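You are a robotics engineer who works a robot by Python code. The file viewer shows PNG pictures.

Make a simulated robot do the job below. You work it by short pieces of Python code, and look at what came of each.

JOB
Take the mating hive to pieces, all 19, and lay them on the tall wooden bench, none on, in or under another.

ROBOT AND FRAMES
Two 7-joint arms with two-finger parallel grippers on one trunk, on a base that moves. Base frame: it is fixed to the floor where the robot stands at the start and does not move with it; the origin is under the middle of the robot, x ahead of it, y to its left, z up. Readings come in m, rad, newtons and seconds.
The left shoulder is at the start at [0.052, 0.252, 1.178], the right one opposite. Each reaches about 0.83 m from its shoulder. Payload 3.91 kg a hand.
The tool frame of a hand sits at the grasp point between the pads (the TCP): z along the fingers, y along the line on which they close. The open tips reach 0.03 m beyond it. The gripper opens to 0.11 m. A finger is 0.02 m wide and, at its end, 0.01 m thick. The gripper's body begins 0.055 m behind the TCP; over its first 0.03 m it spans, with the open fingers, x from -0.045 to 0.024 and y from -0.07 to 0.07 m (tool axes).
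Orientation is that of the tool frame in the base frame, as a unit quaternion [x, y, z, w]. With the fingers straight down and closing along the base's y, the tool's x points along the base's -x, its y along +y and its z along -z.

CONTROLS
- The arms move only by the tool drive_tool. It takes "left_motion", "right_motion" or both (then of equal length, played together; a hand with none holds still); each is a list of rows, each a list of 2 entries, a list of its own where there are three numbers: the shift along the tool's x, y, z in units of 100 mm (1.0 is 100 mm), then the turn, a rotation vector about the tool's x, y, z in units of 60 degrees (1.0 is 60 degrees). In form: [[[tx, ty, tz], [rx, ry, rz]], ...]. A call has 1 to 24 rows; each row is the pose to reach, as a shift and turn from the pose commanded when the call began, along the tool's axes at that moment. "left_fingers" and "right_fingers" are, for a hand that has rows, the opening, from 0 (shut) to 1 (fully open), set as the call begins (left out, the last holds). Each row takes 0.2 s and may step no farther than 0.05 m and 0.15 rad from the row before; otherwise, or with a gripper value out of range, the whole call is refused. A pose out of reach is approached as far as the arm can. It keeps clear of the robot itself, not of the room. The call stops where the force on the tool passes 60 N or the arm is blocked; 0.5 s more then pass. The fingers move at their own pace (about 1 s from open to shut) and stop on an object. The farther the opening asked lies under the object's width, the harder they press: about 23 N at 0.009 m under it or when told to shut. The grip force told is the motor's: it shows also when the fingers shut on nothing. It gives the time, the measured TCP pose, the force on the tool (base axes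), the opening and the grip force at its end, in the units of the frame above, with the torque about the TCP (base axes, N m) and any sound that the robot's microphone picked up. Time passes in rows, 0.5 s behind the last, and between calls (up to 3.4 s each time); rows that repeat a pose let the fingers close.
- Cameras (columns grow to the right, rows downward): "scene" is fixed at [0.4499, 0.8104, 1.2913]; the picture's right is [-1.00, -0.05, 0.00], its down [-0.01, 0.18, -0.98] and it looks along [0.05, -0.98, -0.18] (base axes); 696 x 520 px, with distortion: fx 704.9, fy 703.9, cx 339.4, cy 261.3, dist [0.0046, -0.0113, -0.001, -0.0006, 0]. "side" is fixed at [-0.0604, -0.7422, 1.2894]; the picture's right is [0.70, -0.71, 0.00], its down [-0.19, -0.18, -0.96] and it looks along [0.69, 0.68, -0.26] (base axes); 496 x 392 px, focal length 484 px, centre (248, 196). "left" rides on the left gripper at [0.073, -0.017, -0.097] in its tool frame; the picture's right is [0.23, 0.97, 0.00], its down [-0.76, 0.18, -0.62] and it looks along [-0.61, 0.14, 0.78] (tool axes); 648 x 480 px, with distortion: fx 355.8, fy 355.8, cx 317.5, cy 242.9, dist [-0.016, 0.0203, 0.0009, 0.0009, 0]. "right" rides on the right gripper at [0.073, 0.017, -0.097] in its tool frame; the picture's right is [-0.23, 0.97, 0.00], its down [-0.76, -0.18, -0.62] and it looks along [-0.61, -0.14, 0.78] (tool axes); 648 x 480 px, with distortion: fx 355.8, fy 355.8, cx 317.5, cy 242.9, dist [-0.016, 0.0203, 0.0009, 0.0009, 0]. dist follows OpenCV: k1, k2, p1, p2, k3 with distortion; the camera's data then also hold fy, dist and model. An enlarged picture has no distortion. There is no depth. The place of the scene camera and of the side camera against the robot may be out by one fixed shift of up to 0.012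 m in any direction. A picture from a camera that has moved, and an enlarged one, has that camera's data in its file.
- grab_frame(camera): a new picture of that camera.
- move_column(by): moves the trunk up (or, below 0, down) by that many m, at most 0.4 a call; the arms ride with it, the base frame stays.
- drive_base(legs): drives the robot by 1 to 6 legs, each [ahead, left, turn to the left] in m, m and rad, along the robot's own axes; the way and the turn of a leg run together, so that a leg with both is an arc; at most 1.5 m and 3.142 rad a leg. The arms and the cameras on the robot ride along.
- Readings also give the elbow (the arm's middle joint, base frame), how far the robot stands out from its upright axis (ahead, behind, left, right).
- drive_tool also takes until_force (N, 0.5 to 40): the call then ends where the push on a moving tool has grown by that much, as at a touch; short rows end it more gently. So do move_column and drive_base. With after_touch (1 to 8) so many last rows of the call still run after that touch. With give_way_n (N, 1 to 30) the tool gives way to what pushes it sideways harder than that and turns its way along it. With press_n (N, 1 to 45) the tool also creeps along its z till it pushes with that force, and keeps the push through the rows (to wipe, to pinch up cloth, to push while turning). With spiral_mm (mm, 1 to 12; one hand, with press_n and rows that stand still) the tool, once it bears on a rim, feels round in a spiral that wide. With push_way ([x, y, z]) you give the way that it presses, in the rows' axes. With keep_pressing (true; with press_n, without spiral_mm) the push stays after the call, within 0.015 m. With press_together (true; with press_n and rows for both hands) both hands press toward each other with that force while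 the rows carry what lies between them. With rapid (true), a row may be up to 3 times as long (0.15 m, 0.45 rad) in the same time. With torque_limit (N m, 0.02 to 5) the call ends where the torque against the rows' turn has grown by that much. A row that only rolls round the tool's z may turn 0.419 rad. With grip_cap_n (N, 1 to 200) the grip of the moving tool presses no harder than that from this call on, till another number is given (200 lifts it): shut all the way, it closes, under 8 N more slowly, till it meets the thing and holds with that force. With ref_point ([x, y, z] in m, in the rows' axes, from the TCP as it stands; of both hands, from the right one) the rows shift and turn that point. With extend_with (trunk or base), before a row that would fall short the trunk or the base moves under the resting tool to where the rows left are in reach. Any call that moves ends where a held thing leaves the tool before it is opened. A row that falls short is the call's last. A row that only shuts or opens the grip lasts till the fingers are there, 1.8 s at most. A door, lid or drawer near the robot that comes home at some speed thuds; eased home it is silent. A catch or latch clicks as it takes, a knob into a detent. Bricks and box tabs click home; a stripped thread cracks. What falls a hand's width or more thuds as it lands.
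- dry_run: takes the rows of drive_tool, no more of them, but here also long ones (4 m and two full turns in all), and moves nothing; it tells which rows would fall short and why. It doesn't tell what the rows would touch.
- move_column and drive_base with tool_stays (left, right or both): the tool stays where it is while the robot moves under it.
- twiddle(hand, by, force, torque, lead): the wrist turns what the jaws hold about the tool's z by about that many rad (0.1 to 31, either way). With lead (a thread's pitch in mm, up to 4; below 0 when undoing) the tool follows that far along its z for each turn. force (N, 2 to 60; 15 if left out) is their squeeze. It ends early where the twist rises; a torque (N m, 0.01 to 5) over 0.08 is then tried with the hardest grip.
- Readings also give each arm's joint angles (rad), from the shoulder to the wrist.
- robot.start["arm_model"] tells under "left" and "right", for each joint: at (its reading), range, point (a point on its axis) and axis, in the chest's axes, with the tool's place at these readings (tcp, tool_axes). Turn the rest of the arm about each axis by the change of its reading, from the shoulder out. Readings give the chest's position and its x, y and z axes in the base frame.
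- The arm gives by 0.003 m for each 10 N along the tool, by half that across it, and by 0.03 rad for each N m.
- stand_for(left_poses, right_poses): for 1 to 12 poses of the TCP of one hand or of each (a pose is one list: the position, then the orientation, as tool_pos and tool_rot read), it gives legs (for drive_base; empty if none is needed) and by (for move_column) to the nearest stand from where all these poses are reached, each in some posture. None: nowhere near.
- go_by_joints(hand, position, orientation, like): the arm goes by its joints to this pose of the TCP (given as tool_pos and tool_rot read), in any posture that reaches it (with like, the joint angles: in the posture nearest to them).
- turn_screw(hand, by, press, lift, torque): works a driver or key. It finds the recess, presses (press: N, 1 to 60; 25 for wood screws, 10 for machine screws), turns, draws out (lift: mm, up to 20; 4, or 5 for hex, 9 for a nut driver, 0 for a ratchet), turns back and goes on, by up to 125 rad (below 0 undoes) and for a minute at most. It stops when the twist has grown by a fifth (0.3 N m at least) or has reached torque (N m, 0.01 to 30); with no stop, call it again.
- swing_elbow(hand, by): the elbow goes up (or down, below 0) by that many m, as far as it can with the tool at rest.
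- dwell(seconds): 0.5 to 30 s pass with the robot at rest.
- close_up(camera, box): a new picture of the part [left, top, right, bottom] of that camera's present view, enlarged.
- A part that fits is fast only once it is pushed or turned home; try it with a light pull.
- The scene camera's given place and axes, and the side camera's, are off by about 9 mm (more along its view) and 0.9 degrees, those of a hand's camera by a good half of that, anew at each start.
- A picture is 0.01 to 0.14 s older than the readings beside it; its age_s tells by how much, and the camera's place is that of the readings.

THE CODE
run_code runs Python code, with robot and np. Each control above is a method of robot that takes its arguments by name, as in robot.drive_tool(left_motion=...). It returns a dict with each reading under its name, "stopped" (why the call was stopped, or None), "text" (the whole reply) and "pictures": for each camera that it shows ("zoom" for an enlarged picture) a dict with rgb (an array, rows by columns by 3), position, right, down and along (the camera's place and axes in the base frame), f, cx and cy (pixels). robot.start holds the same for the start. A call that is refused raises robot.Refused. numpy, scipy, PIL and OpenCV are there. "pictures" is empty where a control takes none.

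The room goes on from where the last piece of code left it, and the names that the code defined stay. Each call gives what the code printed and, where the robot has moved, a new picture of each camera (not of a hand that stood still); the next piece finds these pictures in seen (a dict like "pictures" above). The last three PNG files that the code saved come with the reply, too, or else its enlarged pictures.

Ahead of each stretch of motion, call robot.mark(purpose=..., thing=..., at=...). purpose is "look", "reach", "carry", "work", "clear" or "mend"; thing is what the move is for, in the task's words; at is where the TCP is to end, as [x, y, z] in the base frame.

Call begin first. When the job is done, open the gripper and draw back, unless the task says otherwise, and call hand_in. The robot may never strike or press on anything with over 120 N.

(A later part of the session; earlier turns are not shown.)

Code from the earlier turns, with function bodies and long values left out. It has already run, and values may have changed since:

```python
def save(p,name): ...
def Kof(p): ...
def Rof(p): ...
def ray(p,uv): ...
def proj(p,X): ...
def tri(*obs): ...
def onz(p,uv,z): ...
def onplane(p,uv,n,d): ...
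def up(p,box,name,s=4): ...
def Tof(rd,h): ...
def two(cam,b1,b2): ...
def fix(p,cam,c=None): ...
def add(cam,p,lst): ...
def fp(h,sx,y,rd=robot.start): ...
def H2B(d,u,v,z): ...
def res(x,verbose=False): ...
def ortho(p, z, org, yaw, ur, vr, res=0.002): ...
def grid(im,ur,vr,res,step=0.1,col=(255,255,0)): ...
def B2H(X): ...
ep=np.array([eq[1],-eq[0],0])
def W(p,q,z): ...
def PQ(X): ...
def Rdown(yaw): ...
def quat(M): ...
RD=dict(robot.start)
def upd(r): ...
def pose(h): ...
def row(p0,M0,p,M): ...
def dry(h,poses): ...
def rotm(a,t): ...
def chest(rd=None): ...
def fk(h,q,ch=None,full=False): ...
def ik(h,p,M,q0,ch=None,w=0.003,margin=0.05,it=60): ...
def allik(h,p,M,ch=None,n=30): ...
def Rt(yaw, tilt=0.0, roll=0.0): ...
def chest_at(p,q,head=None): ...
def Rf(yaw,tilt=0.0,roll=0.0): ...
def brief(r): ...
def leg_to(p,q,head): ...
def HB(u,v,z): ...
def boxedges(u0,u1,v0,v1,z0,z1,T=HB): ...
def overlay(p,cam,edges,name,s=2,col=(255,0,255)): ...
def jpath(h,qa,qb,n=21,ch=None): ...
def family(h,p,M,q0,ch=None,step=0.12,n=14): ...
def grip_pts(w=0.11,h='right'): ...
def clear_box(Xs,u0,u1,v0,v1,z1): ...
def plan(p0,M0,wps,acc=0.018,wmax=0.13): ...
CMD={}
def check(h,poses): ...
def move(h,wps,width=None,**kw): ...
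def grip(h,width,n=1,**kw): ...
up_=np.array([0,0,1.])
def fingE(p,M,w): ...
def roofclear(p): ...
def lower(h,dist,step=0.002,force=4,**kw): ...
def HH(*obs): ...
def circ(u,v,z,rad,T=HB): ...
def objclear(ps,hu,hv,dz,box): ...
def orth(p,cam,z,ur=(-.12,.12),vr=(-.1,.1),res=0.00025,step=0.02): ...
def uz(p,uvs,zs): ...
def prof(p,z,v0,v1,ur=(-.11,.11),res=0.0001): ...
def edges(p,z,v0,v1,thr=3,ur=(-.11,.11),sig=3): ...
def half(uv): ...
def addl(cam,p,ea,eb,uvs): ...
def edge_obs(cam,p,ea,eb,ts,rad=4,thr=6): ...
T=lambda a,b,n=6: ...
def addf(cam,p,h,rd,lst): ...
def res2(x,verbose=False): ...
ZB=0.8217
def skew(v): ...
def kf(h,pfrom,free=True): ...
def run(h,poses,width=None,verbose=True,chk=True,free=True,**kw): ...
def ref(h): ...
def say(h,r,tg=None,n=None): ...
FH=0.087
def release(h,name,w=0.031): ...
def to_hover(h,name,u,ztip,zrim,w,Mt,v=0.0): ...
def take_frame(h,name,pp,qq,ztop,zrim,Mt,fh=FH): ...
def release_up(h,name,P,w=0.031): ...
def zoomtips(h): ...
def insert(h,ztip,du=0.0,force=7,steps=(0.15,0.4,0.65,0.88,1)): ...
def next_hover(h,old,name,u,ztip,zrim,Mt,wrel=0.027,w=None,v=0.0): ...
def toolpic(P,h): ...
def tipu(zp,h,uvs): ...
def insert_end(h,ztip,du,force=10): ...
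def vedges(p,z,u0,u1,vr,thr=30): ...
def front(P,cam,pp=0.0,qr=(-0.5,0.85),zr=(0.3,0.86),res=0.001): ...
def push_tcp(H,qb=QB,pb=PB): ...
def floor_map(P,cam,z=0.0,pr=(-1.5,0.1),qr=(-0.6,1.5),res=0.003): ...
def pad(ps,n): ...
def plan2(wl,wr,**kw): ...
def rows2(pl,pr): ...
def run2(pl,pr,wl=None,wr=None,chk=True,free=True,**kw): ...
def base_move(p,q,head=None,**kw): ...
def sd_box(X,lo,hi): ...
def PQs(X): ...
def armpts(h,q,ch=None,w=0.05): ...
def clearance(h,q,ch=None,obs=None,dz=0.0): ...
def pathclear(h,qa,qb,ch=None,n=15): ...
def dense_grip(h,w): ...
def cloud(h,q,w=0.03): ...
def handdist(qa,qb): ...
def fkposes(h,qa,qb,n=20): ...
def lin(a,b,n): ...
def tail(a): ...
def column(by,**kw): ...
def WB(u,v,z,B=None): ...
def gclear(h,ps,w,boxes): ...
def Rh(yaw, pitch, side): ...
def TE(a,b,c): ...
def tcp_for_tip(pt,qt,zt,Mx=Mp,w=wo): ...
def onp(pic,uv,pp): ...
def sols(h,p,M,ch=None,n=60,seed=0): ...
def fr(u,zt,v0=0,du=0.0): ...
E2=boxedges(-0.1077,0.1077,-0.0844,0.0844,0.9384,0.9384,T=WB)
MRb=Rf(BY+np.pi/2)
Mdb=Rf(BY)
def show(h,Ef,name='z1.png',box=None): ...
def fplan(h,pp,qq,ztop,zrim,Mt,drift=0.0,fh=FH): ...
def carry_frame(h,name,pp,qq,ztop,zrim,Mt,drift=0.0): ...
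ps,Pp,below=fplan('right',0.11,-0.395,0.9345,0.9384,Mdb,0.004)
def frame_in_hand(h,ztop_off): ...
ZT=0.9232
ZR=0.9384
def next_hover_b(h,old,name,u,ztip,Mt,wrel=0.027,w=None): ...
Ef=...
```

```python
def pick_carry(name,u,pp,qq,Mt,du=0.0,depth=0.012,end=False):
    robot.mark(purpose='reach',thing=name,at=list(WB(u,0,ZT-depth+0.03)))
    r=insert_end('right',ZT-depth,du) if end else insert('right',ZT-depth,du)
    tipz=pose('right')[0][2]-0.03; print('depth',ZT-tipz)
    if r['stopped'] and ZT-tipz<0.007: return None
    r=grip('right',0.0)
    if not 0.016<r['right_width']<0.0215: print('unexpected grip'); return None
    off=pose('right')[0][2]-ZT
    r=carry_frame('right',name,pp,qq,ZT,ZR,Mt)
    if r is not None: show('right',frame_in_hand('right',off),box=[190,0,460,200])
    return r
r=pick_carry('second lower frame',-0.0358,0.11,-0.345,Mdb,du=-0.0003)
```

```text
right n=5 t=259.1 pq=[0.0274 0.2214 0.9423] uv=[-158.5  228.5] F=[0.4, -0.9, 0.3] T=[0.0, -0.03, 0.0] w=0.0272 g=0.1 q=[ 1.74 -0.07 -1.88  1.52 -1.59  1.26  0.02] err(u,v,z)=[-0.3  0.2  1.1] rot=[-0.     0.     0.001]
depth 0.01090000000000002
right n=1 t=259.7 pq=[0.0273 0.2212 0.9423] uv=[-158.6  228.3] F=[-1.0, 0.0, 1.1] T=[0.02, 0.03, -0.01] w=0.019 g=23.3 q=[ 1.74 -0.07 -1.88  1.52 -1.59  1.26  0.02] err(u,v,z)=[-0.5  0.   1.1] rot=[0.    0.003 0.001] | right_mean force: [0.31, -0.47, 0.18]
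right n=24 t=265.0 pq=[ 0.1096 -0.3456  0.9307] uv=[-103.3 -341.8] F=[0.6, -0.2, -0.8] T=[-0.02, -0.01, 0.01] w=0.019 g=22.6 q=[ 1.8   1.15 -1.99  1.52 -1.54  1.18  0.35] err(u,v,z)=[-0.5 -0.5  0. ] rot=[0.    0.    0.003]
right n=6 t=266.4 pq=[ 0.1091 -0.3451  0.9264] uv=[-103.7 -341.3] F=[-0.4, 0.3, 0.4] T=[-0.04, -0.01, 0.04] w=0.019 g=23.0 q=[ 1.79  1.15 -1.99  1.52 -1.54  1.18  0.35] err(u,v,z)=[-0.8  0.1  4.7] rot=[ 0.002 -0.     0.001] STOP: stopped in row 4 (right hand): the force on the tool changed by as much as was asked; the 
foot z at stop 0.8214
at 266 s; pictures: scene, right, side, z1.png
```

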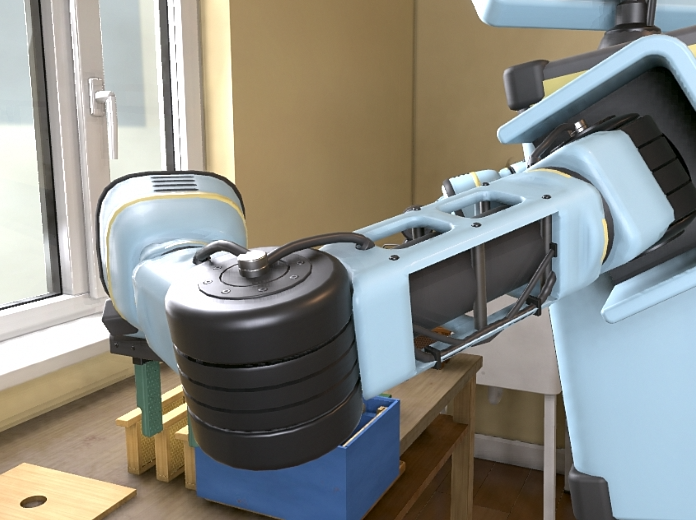

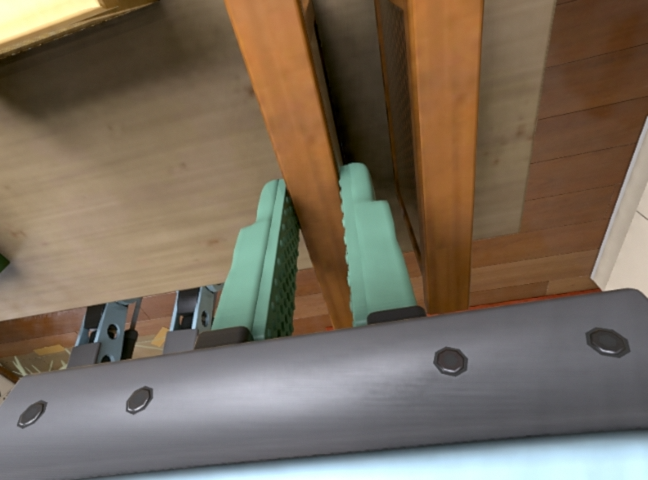

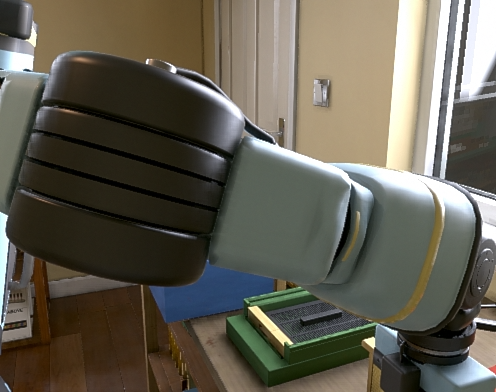

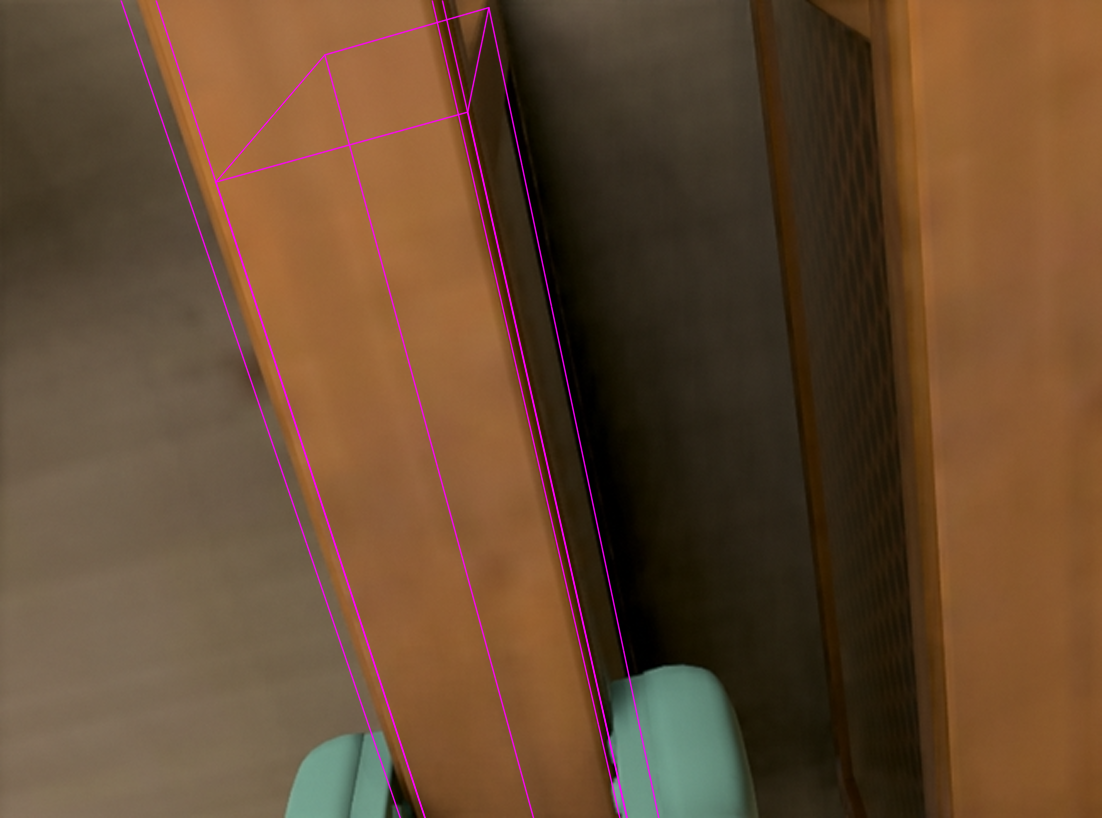

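```python
r=next_hover_b('right','second lower frame','third lower frame',-0.0011,ZT+0.005,MRb)
Ef=[]
for u in(0,0.0349,0.0698): Ef+=fr(u,ZT)
z=show('right',Ef+E2)
```

```text
right n=19 t=271.1 pq=[0.0627 0.2218 0.9596] uv=[-123.2  227.2] F=[0.4, 0.4, 0.2] T=[0.03, -0.02, -0.02] w=0.0271 g=0.1 q=[ 1.74 -0.07 -1.82  1.41 -1.56  1.32 -0.1 ] err(u,v,z)=[-0.2  0.8  1.4] rot=[-0.001  0.002 -0.001]
at 271 s; pictures: scene, right, side, z1.png
```

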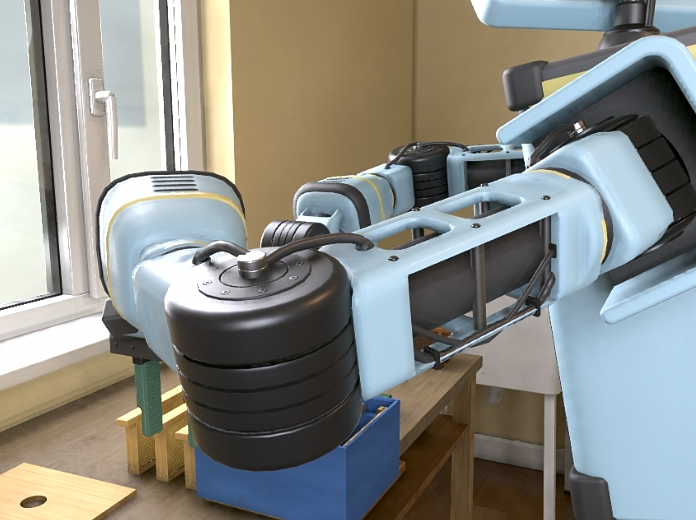

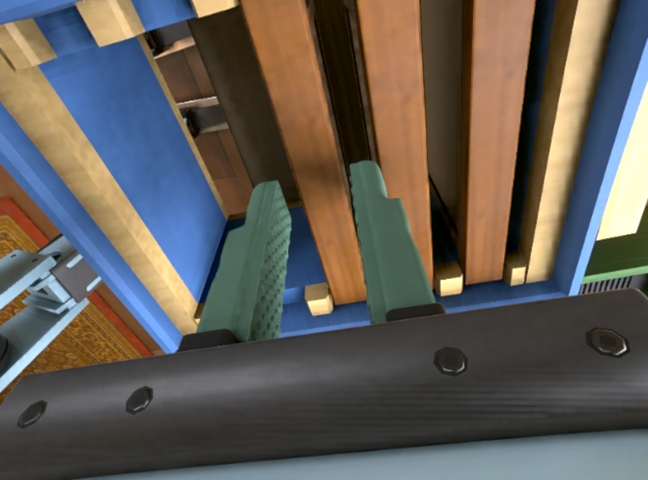

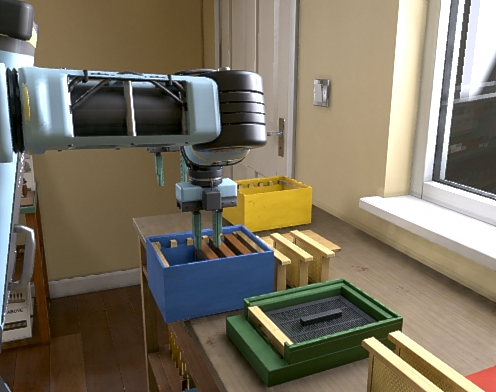

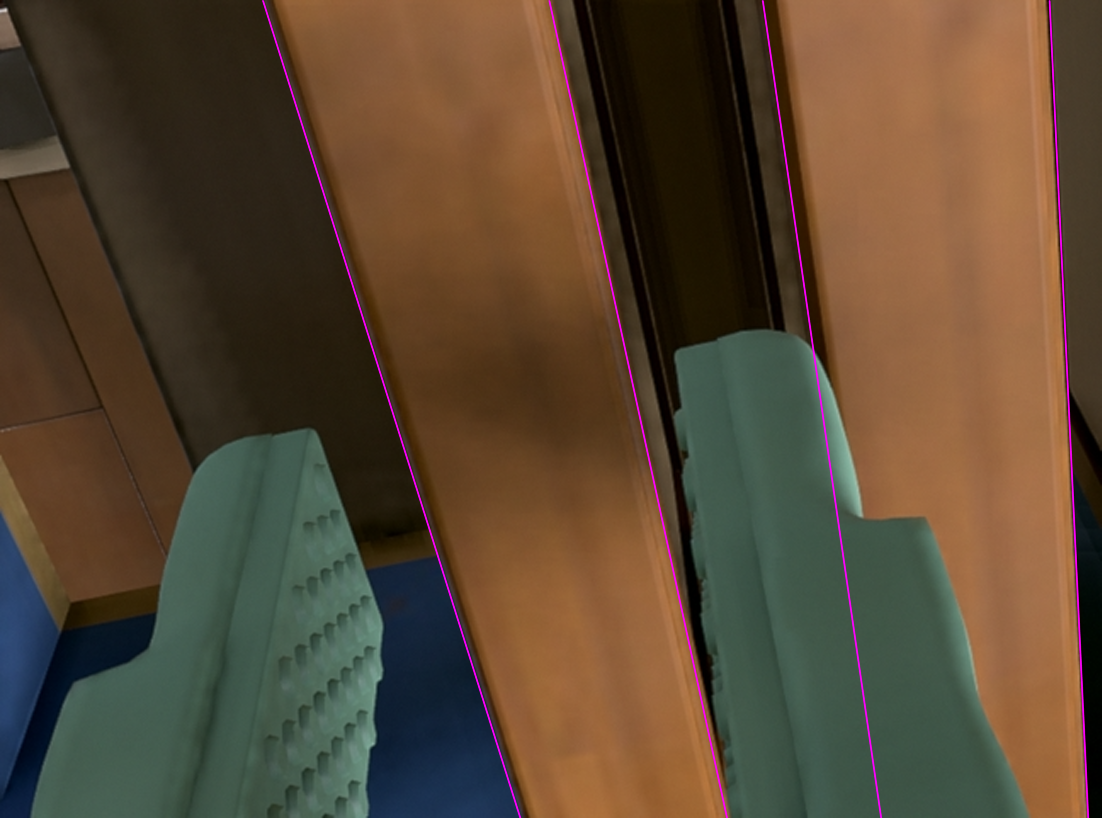

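```python
r=pick_carry('third lower frame',-0.0011,0.143,-0.225,MRb,du=0.0)
```

```text
right n=5 t=272.4 pq=[0.0643 0.2217 0.9425] uv=[-121.6  227.1] F=[0.0, -1.0, -0.9] T=[-0.01, 0.02, 0.0] w=0.0271 g=0.0 q=[ 1.71 -0.07 -1.84  1.39 -1.58  1.3  -0.1 ] err(u,v,z)=[1.5 0.5 1.3] rot=[ 0.001  0.003 -0.001]
depth 0.010700000000000043
right n=1 t=273.0 pq=[0.0643 0.2218 0.9426] uv=[-121.6  227.1] F=[0.1, 0.4, 0.5] T=[0.02, -0.01, -0.05] w=0.0192 g=23.0 q=[ 1.71 -0.07 -1.84  1.39 -1.58  1.3  -0.1 ] err(u,v,z)=[1.4 0.6 1.4] rot=[-0.001  0.001 -0.001] | right_mean force: [-0.15, -0.18, 0.42]
right n=20 t=277.4 pq=[ 0.1418 -0.2253  0.9309] uv=[ -65.5 -223.2] F=[0.3, 0.6, 0.2] T=[-0.01, 0.01, -0.02] w=0.0192 g=22.9 q=[ 1.7   0.94 -1.84  1.57 -1.61  1.25 -0.93] err(u,v,z)=[-1.3 -0.3  0.2] rot=[-0.001  0.002 -0.001]
right n=6 t=278.7 pq=[ 0.1427 -0.2254  0.928 ] uv=[ -64.6 -223.3] F=[0.5, 0.3, 0.6] T=[-0.01, -0.01, 0.04] w=0.0192 g=23.2 q=[ 1.7   0.94 -1.84  1.57 -1.62  1.24 -0.93] err(u,v,z)=[-0.1 -0.3  6.2] rot=[-0.001  0.001 -0.001] STOP: stopped in row 4 (right hand): the force on the tool changed by as much as was asked; the 
foot z at stop 0.823
at 279 s; pictures: scene, right, side, z1.png
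```

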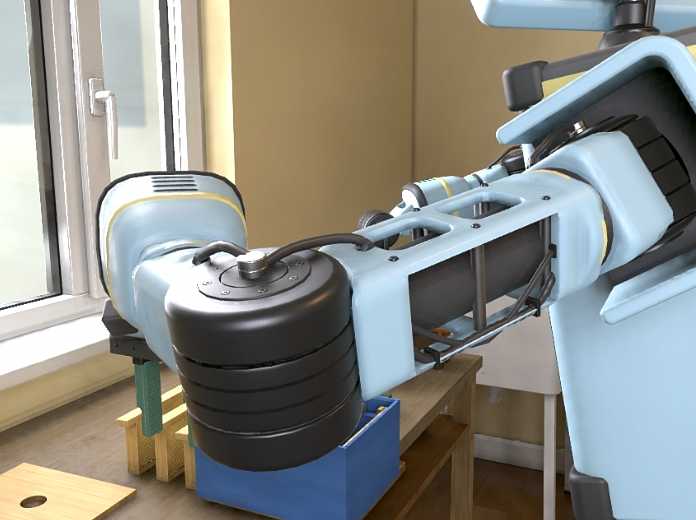

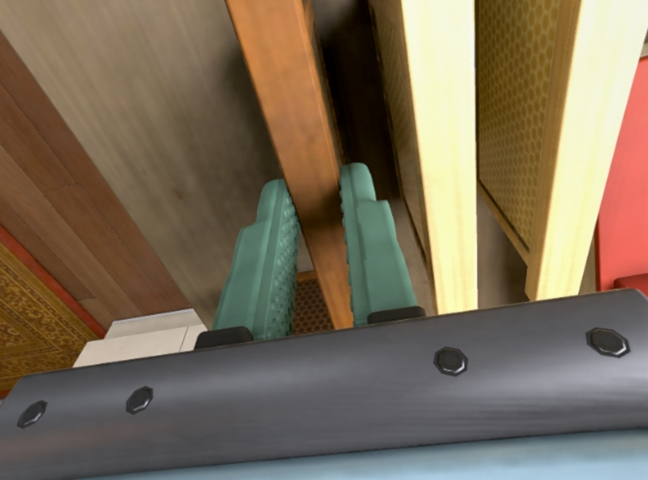

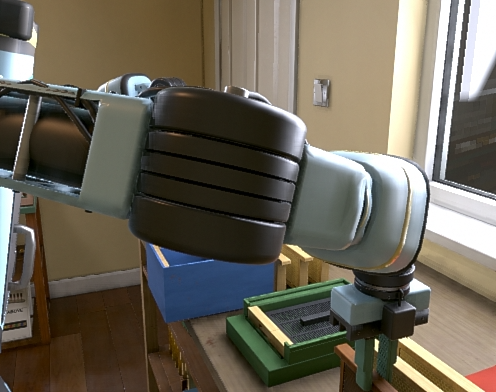

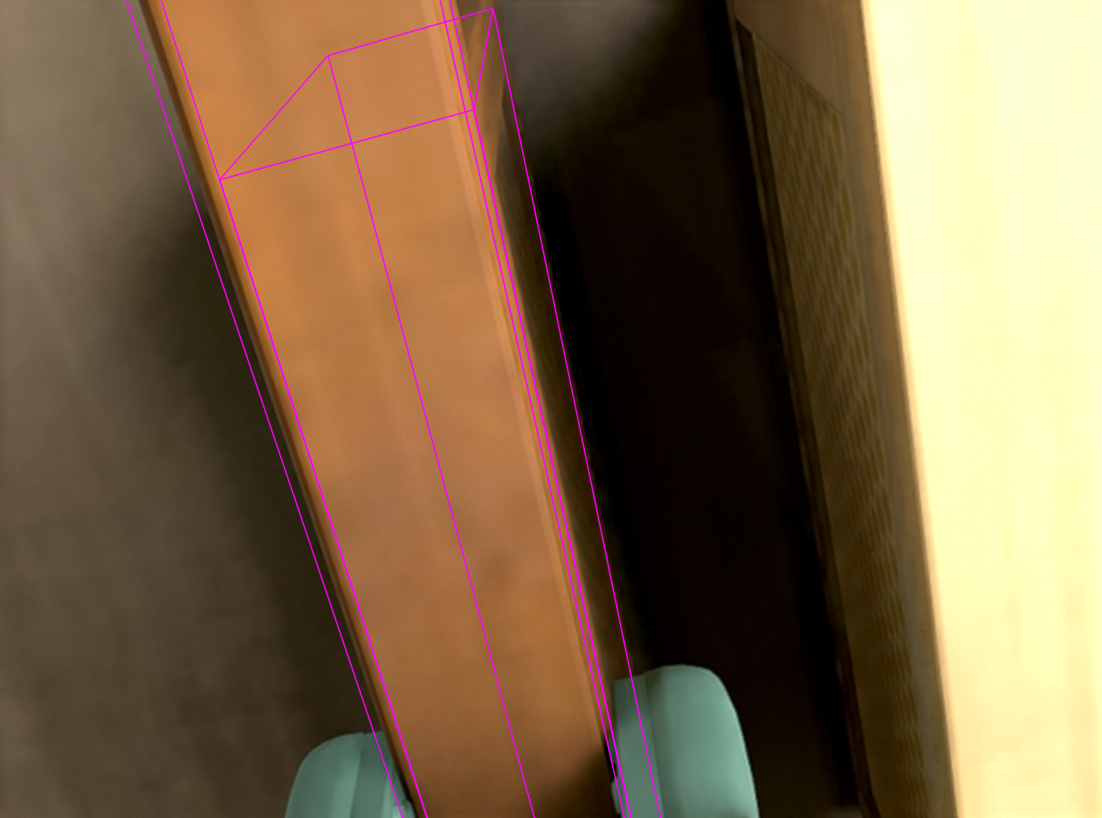

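```python
r=next_hover_b('right','third lower frame','fourth lower frame',0.0338,ZT+0.005,MRb)
Ef=[]
for u in(0.0349,0.0698): Ef+=fr(u,ZT)
z=show('right',Ef+E2)
```

```text
right n=15 t=282.6 pq=[0.0979 0.2199 0.9588] uv=[-88.1 223.7] F=[-0.2, 0.9, 0.7] T=[0.01, 0.0, 0.01] w=0.0274 g=0.0 q=[ 1.68 -0.08 -1.75  1.26 -1.61  1.38 -0.22] err(u,v,z)=[ 0.1 -1.1  0.6] rot=[-0.001  0.002 -0.001]
at 283 s; pictures: scene, right, side, z1.png
```

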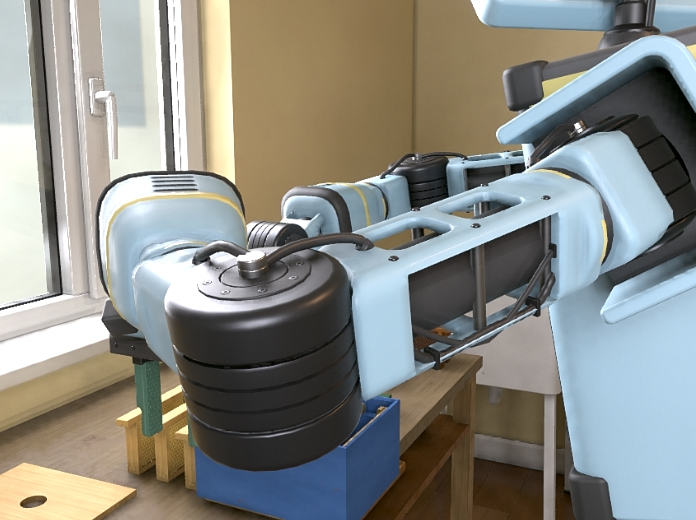

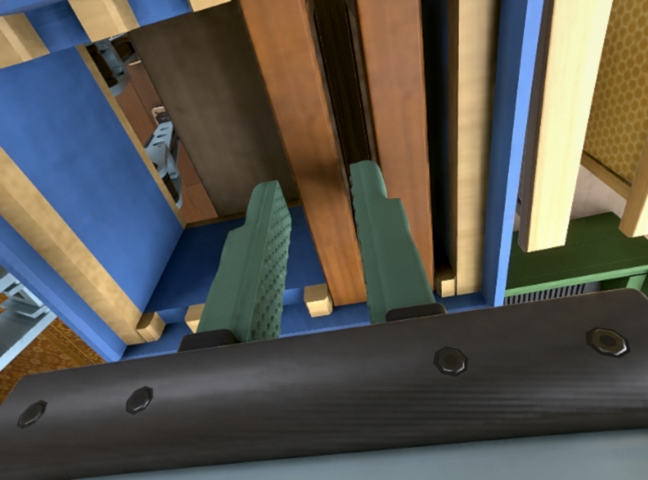

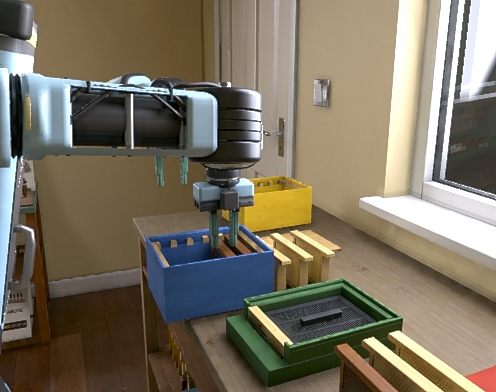

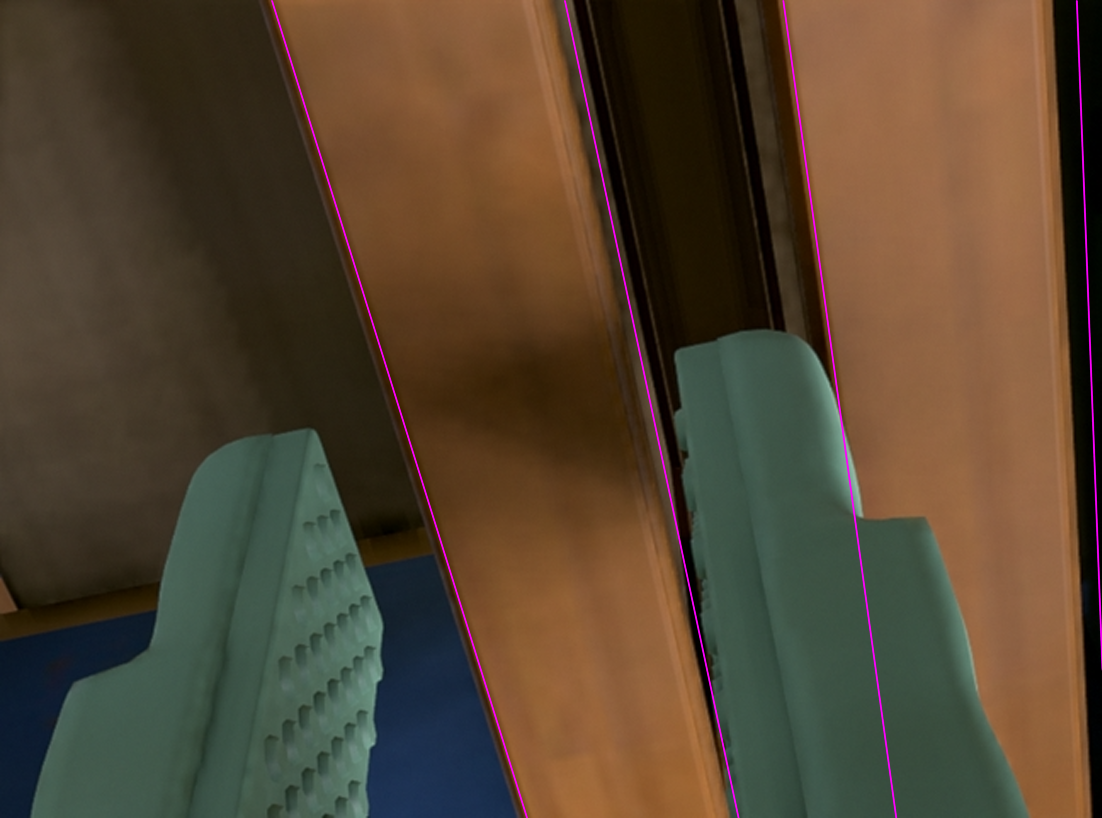

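```python
r=pick_carry('fourth lower frame',0.0338,0.097,-0.225,MRb,du=0.0)
```

```text
right n=5 t=283.9 pq=[0.0983 0.221  0.9413] uv=[-87.7 224.7] F=[0.3, 0.0, 1.1] T=[0.0, -0.01, -0.02] w=0.0267 g=0.1 q=[ 1.65 -0.09 -1.77  1.24 -1.62  1.36 -0.23] err(u,v,z)=[0.5 0.1 0.1] rot=[-0.001  0.001 -0.001]
depth 0.011900000000000022
right n=1 t=284.5 pq=[0.0983 0.221  0.9415] uv=[-87.7 224.7] F=[0.5, -0.5, 0.4] T=[0.04, -0.01, -0.02] w=0.0192 g=23.6 q=[ 1.65 -0.09 -1.77  1.24 -1.62  1.36 -0.23] err(u,v,z)=[0.5 0.1 0.3] rot=[-0.001  0.001 -0.001] | right_mean force: [-0.52, -0.18, 0.1]
right n=20 t=289.0 pq=[ 0.097  -0.223   0.9294] uv=[-110.1 -218.7] F=[0.1, -0.8, -0.9] T=[0.02, 0.0, -0.02] w=0.0192 g=23.1 q=[ 1.66  1.06 -1.79  1.77 -1.7   1.27 -0.84] err(u,v,z)=[ 0.1  2.  -1.3] rot=[-0.001  0.002 -0.001]
right n=6 t=290.2 pq=[ 0.0973 -0.225   0.9256] uv=[-109.8 -220.8] F=[-0.2, -0.2, 0.6] T=[-0.01, 0.0, 0.0] w=0.0192 g=22.1 q=[ 1.65  1.06 -1.79  1.77 -1.7   1.26 -0.84] err(u,v,z)=[ 0.3 -0.3  4.4] rot=[ 0.     0.003 -0.001] STOP: stopped in row 4 (right hand): the force on the tool changed by as much as was asked; the 
foot z at stop 0.8206
at 290 s; pictures: scene, right, side, z1.png
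```

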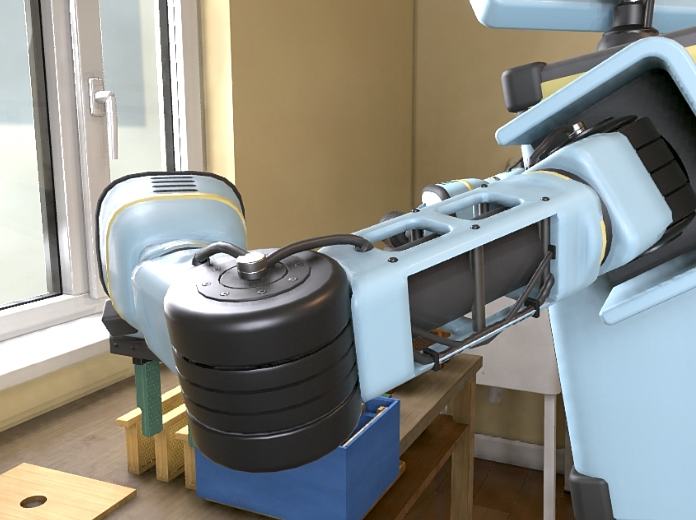

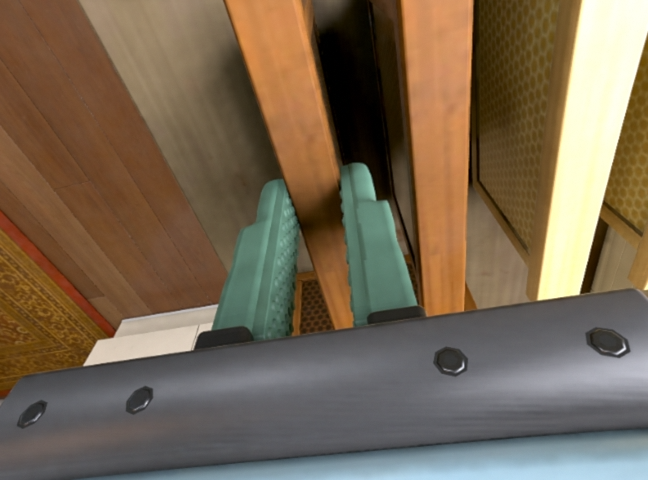

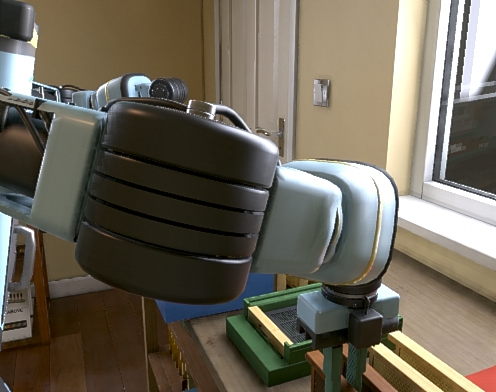

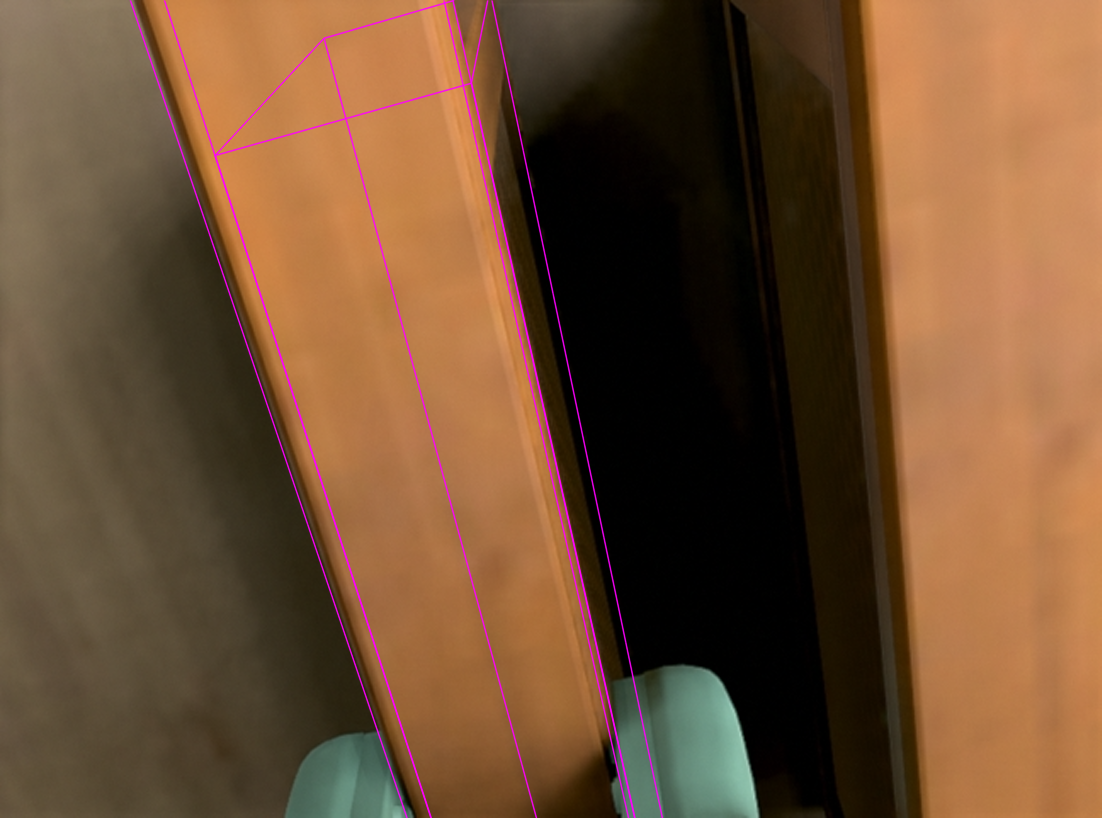

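```python
r=next_hover_b('right','fourth lower frame','fifth lower frame',0.0684,ZT+0.0075,MRb,w=0.0222)
Ef=fr(0.0698,ZT)+boxedges(-0.0895,0.0895,-0.063,0.063,0.9272,0.9272,T=WB)
z=show('right',Ef+E2)
```

```text
right n=14 t=295.0 pq=[0.1322 0.2219 0.9618] uv=[-53.8 223.9] F=[0.6, -0.3, 0.2] T=[0.02, 0.01, -0.01] w=0.0221 g=0.1 q=[ 1.65 -0.12 -1.69  1.09 -1.63  1.42 -0.35] err(u,v,z)=[-0.1  0.9  1.1] rot=[-0.     0.004 -0.001]
at 295 s; pictures: scene, right, side, z1.png
```

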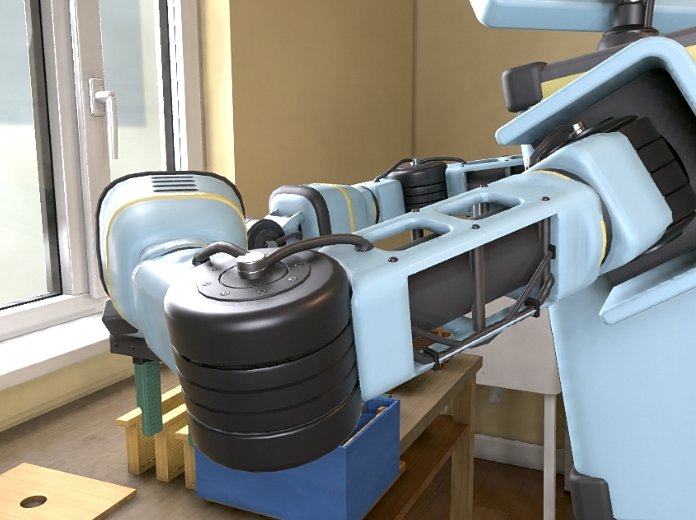

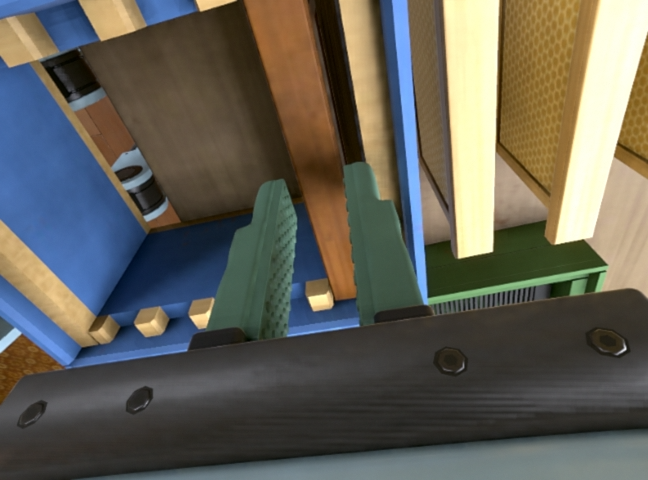

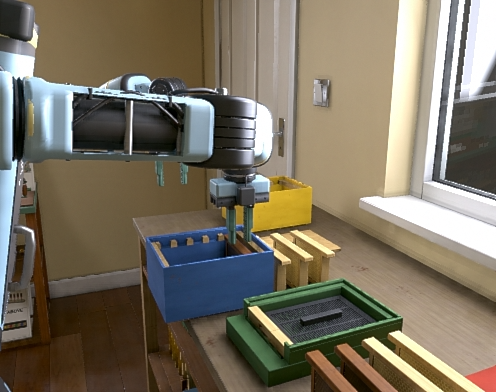

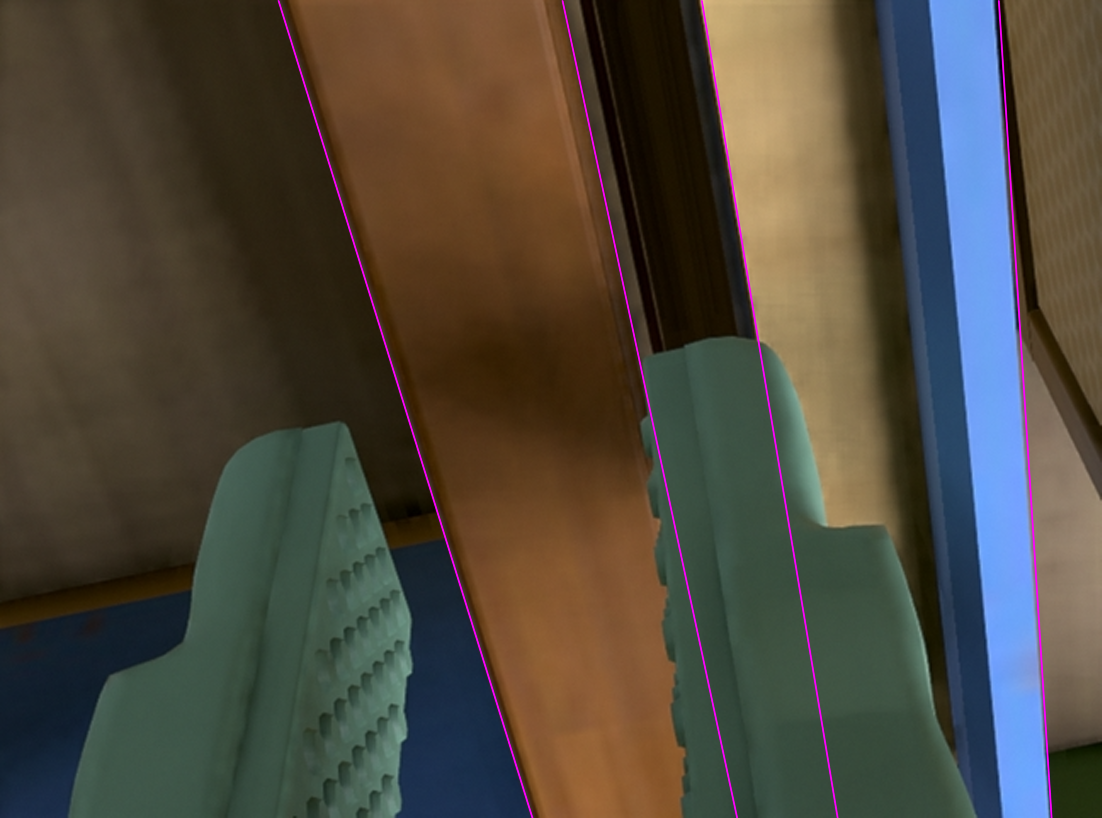

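```python
r=pick_carry('fifth lower frame',0.0684,0.051,-0.225,MRb,du=0.0,depth=0.0085,end=True)
```

```text
right n=7 t=296.9 pq=[0.1322 0.221  0.9545] uv=[-53.8 223.1] F=[0.1, 0.2, -0.3] T=[0.01, -0.03, 0.05] w=0.0221 g=0.4 q=[ 1.64 -0.12 -1.7   1.09 -1.64  1.41 -0.35] err(u,v,z)=[-0.2 -0.1  9.8] rot=[-0.001  0.001 -0.001] STOP: stopped in row 7 (right hand): the force on the tool changed by as much as was asked; the 
depth -0.0012999999999999678
at 297 s; pictures: scene, right, side
```

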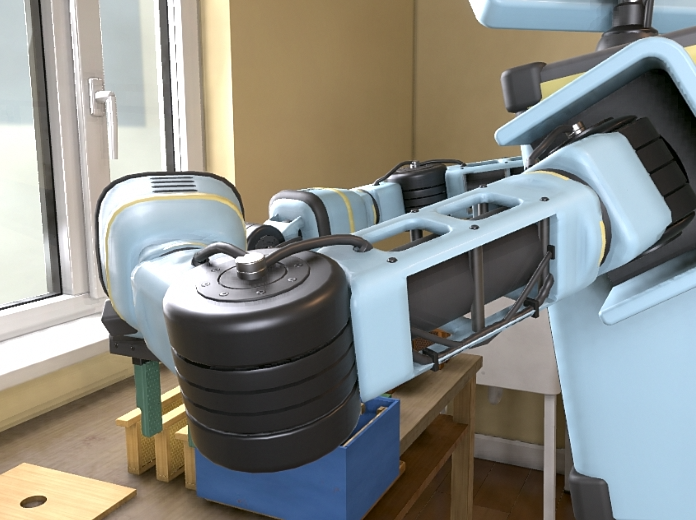

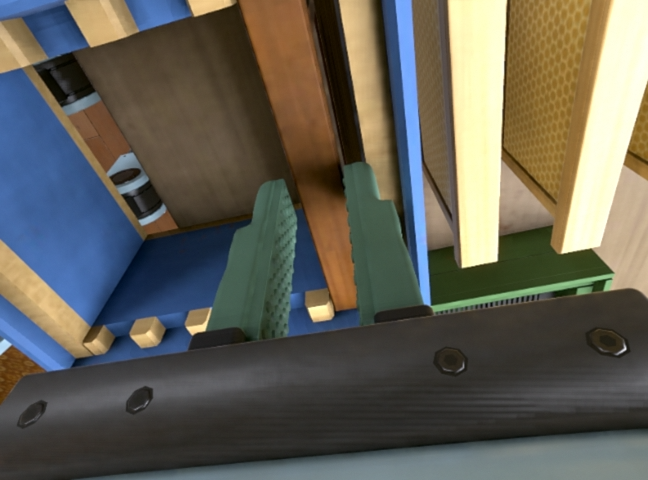

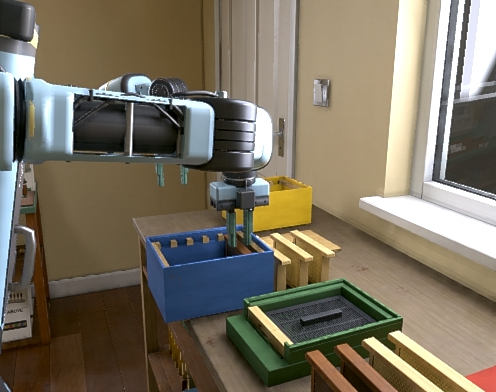

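```python
z=show('right',[],box=[290,120,410,210]); print(PQ(CMD['right'][0]),PQ(pose('right')[0]))
z2=robot.close_up(camera='side',box=[215,215,275,260])['pictures']['zoom']; save(z2,'z2.png')
print(RD['text'] if 'text' in RD else '')
```

```text
[0.1324 0.2211 0.9545] [0.1322 0.221  0.9545]
time_s: 0.0
left_tool_pos: [0.4125, 0.3558, 1.2835]
left_tool_rot: [-0.001, 1.0, 0.001, 0.0]
left_ft_force: [-0.1, 0.4, 0.4]
left_ft_torque: [-0.02, 0.01, -0.01]
left_width: 0.11
left_finger_force: 0.0
left_joint angles: [-0.086, 2.199, 1.0, 1.658, -0.953, 1.885, -2.506]
left_elbow: [0.1665, 0.5103, 1.3624]
right_tool_pos: [0.2671, -0.3397, 1.3099]
right_tool_rot: [0.0, 1.0, 0.0, -0.001]
right_ft_force: [-0.2, 1.2, -0.7]
right_ft_torque: [0.03, -0.01, 0.01]
right_width: 0.1101
right_finger_force: 0.1
right_joint angles: [0.646, 2.262, 0.459, 2.002, -0.613, 1.819, -2.501]
right_elbow: [0.0215, -0.5012, 1.3997]
trunk travel left (down, up): [-0.437, 0.077]
robot x, y, heading: [0.0006, 0.0016, -0.002]
stands out: [0.463, 0.28, 0.584, 0.581]
chest position: [0.0329, -0.0001, 1.186]
chest axes: [[0.9241, 0.0, -0.3822], [0.0, 1.0, 0.0], [0.3822, 0.0, 0.9241]]
at 297 s; pictures: z1.png, z2.png
```

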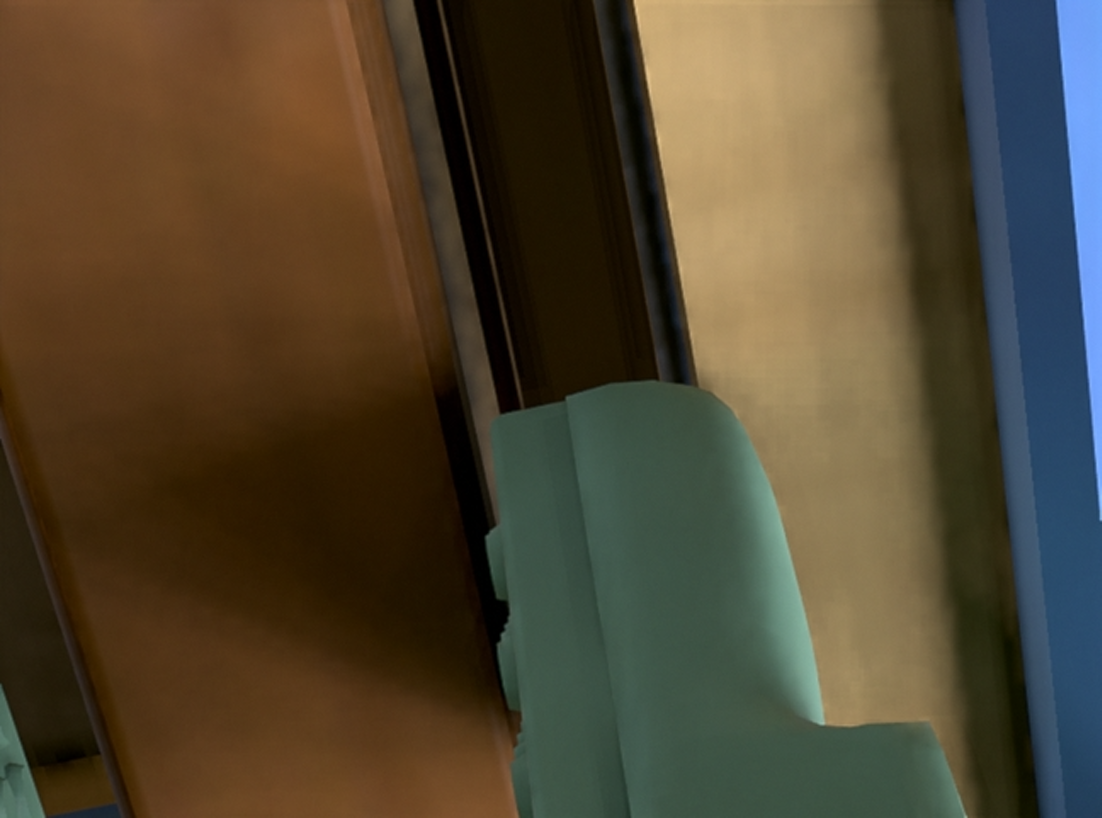

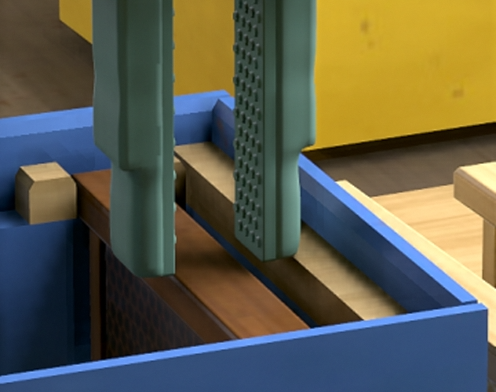

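```python
p0,M0=ref('right'); a=p0-ep*0.0013; zg=ZT-0.0085+0.03; D=p0[2]-zg
robot.mark(purpose='reach',thing='fifth lower frame',at=list(a-up_*D))
r=run('right',[(a-up_*D*t,M0) for t in(0.0,0.15,0.35,0.55,0.78,1)],until_force=10,chk=False,free=False)
tipz=pose('right')[0][2]-0.03; print('depth',ZT-tipz)
z=show('right',[],box=[290,120,410,210])
```

```text
right n=6 t=298.5 pq=[0.1307 0.2207 0.9554] uv=[-55.4 222.9] F=[-0.3, 0.9, 0.2] T=[0.03, 0.02, 0.03] w=0.022 g=0.0 q=[ 1.64 -0.12 -1.7   1.1  -1.64  1.4  -0.34] err(u,v,z)=[-0.4 -0.4 10.7] rot=[-0.003 -0.007  0.002] STOP: stopped in row 5 (right hand): the force on the tool changed by as much as was asked; the 
depth -0.0021999999999999797
at 298 s; pictures: scene, side, z1.png
```

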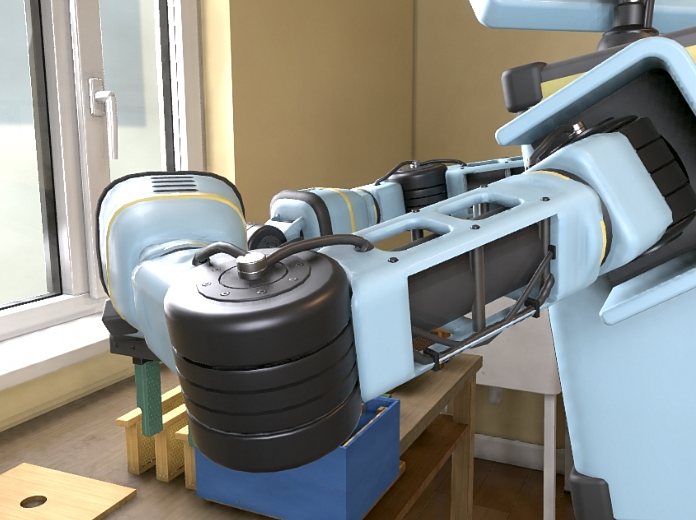

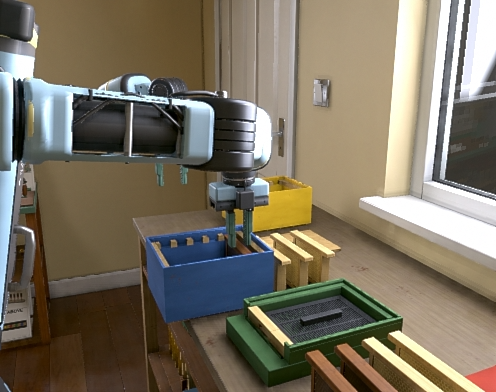

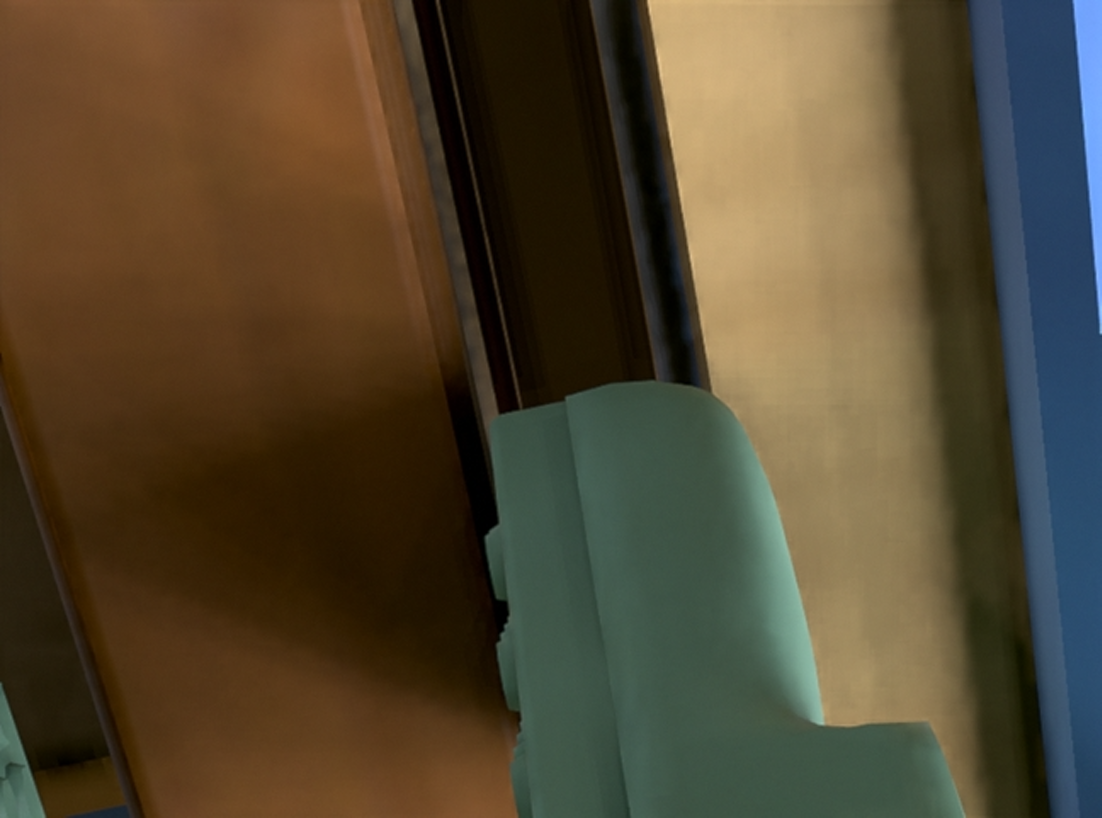

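```python
p0,M0=ref('right'); print(PQ(p0))
seq=[(-0.0008,0.0018),(-0.0026,0.0015),(-0.0028,-0.0005),(-0.0028,-0.0018),(-0.0018,-0.0020),(-0.0005,-0.0020),(-0.0005,-0.0030),(-0.0005,-0.0050),(-0.0006,-0.0075),(-0.0007,-0.0100),(-0.0007,-0.0125)]
robot.mark(purpose='mend',thing='fifth lower frame (finger caught on the ledge)',at=list(p0-up_*0.0125))
r=run('right',[(p0+ep*a+up_*b,M0) for a,b in seq],until_force=11,chk=False,free=False)
tipz=pose('right')[0][2]-0.03; print('depth',ZT-tipz)
z=show('right',[],box=[290,120,410,210])
```

```text
[0.1311 0.2211 0.9545]
right n=11 t=301.0 pq=[0.1307 0.2207 0.9414] uv=[-55.4 222.9] F=[-0.1, -0.5, -0.4] T=[0.01, -0.03, -0.01] w=0.022 g=0.1 q=[ 1.62 -0.13 -1.71  1.07 -1.65  1.4  -0.36] err(u,v,z)=[ 0.3 -0.4 -0.6] rot=[-0.005  0.004  0.002]
depth 0.011800000000000033
at 301 s; pictures: scene, right, side, z1.png
```

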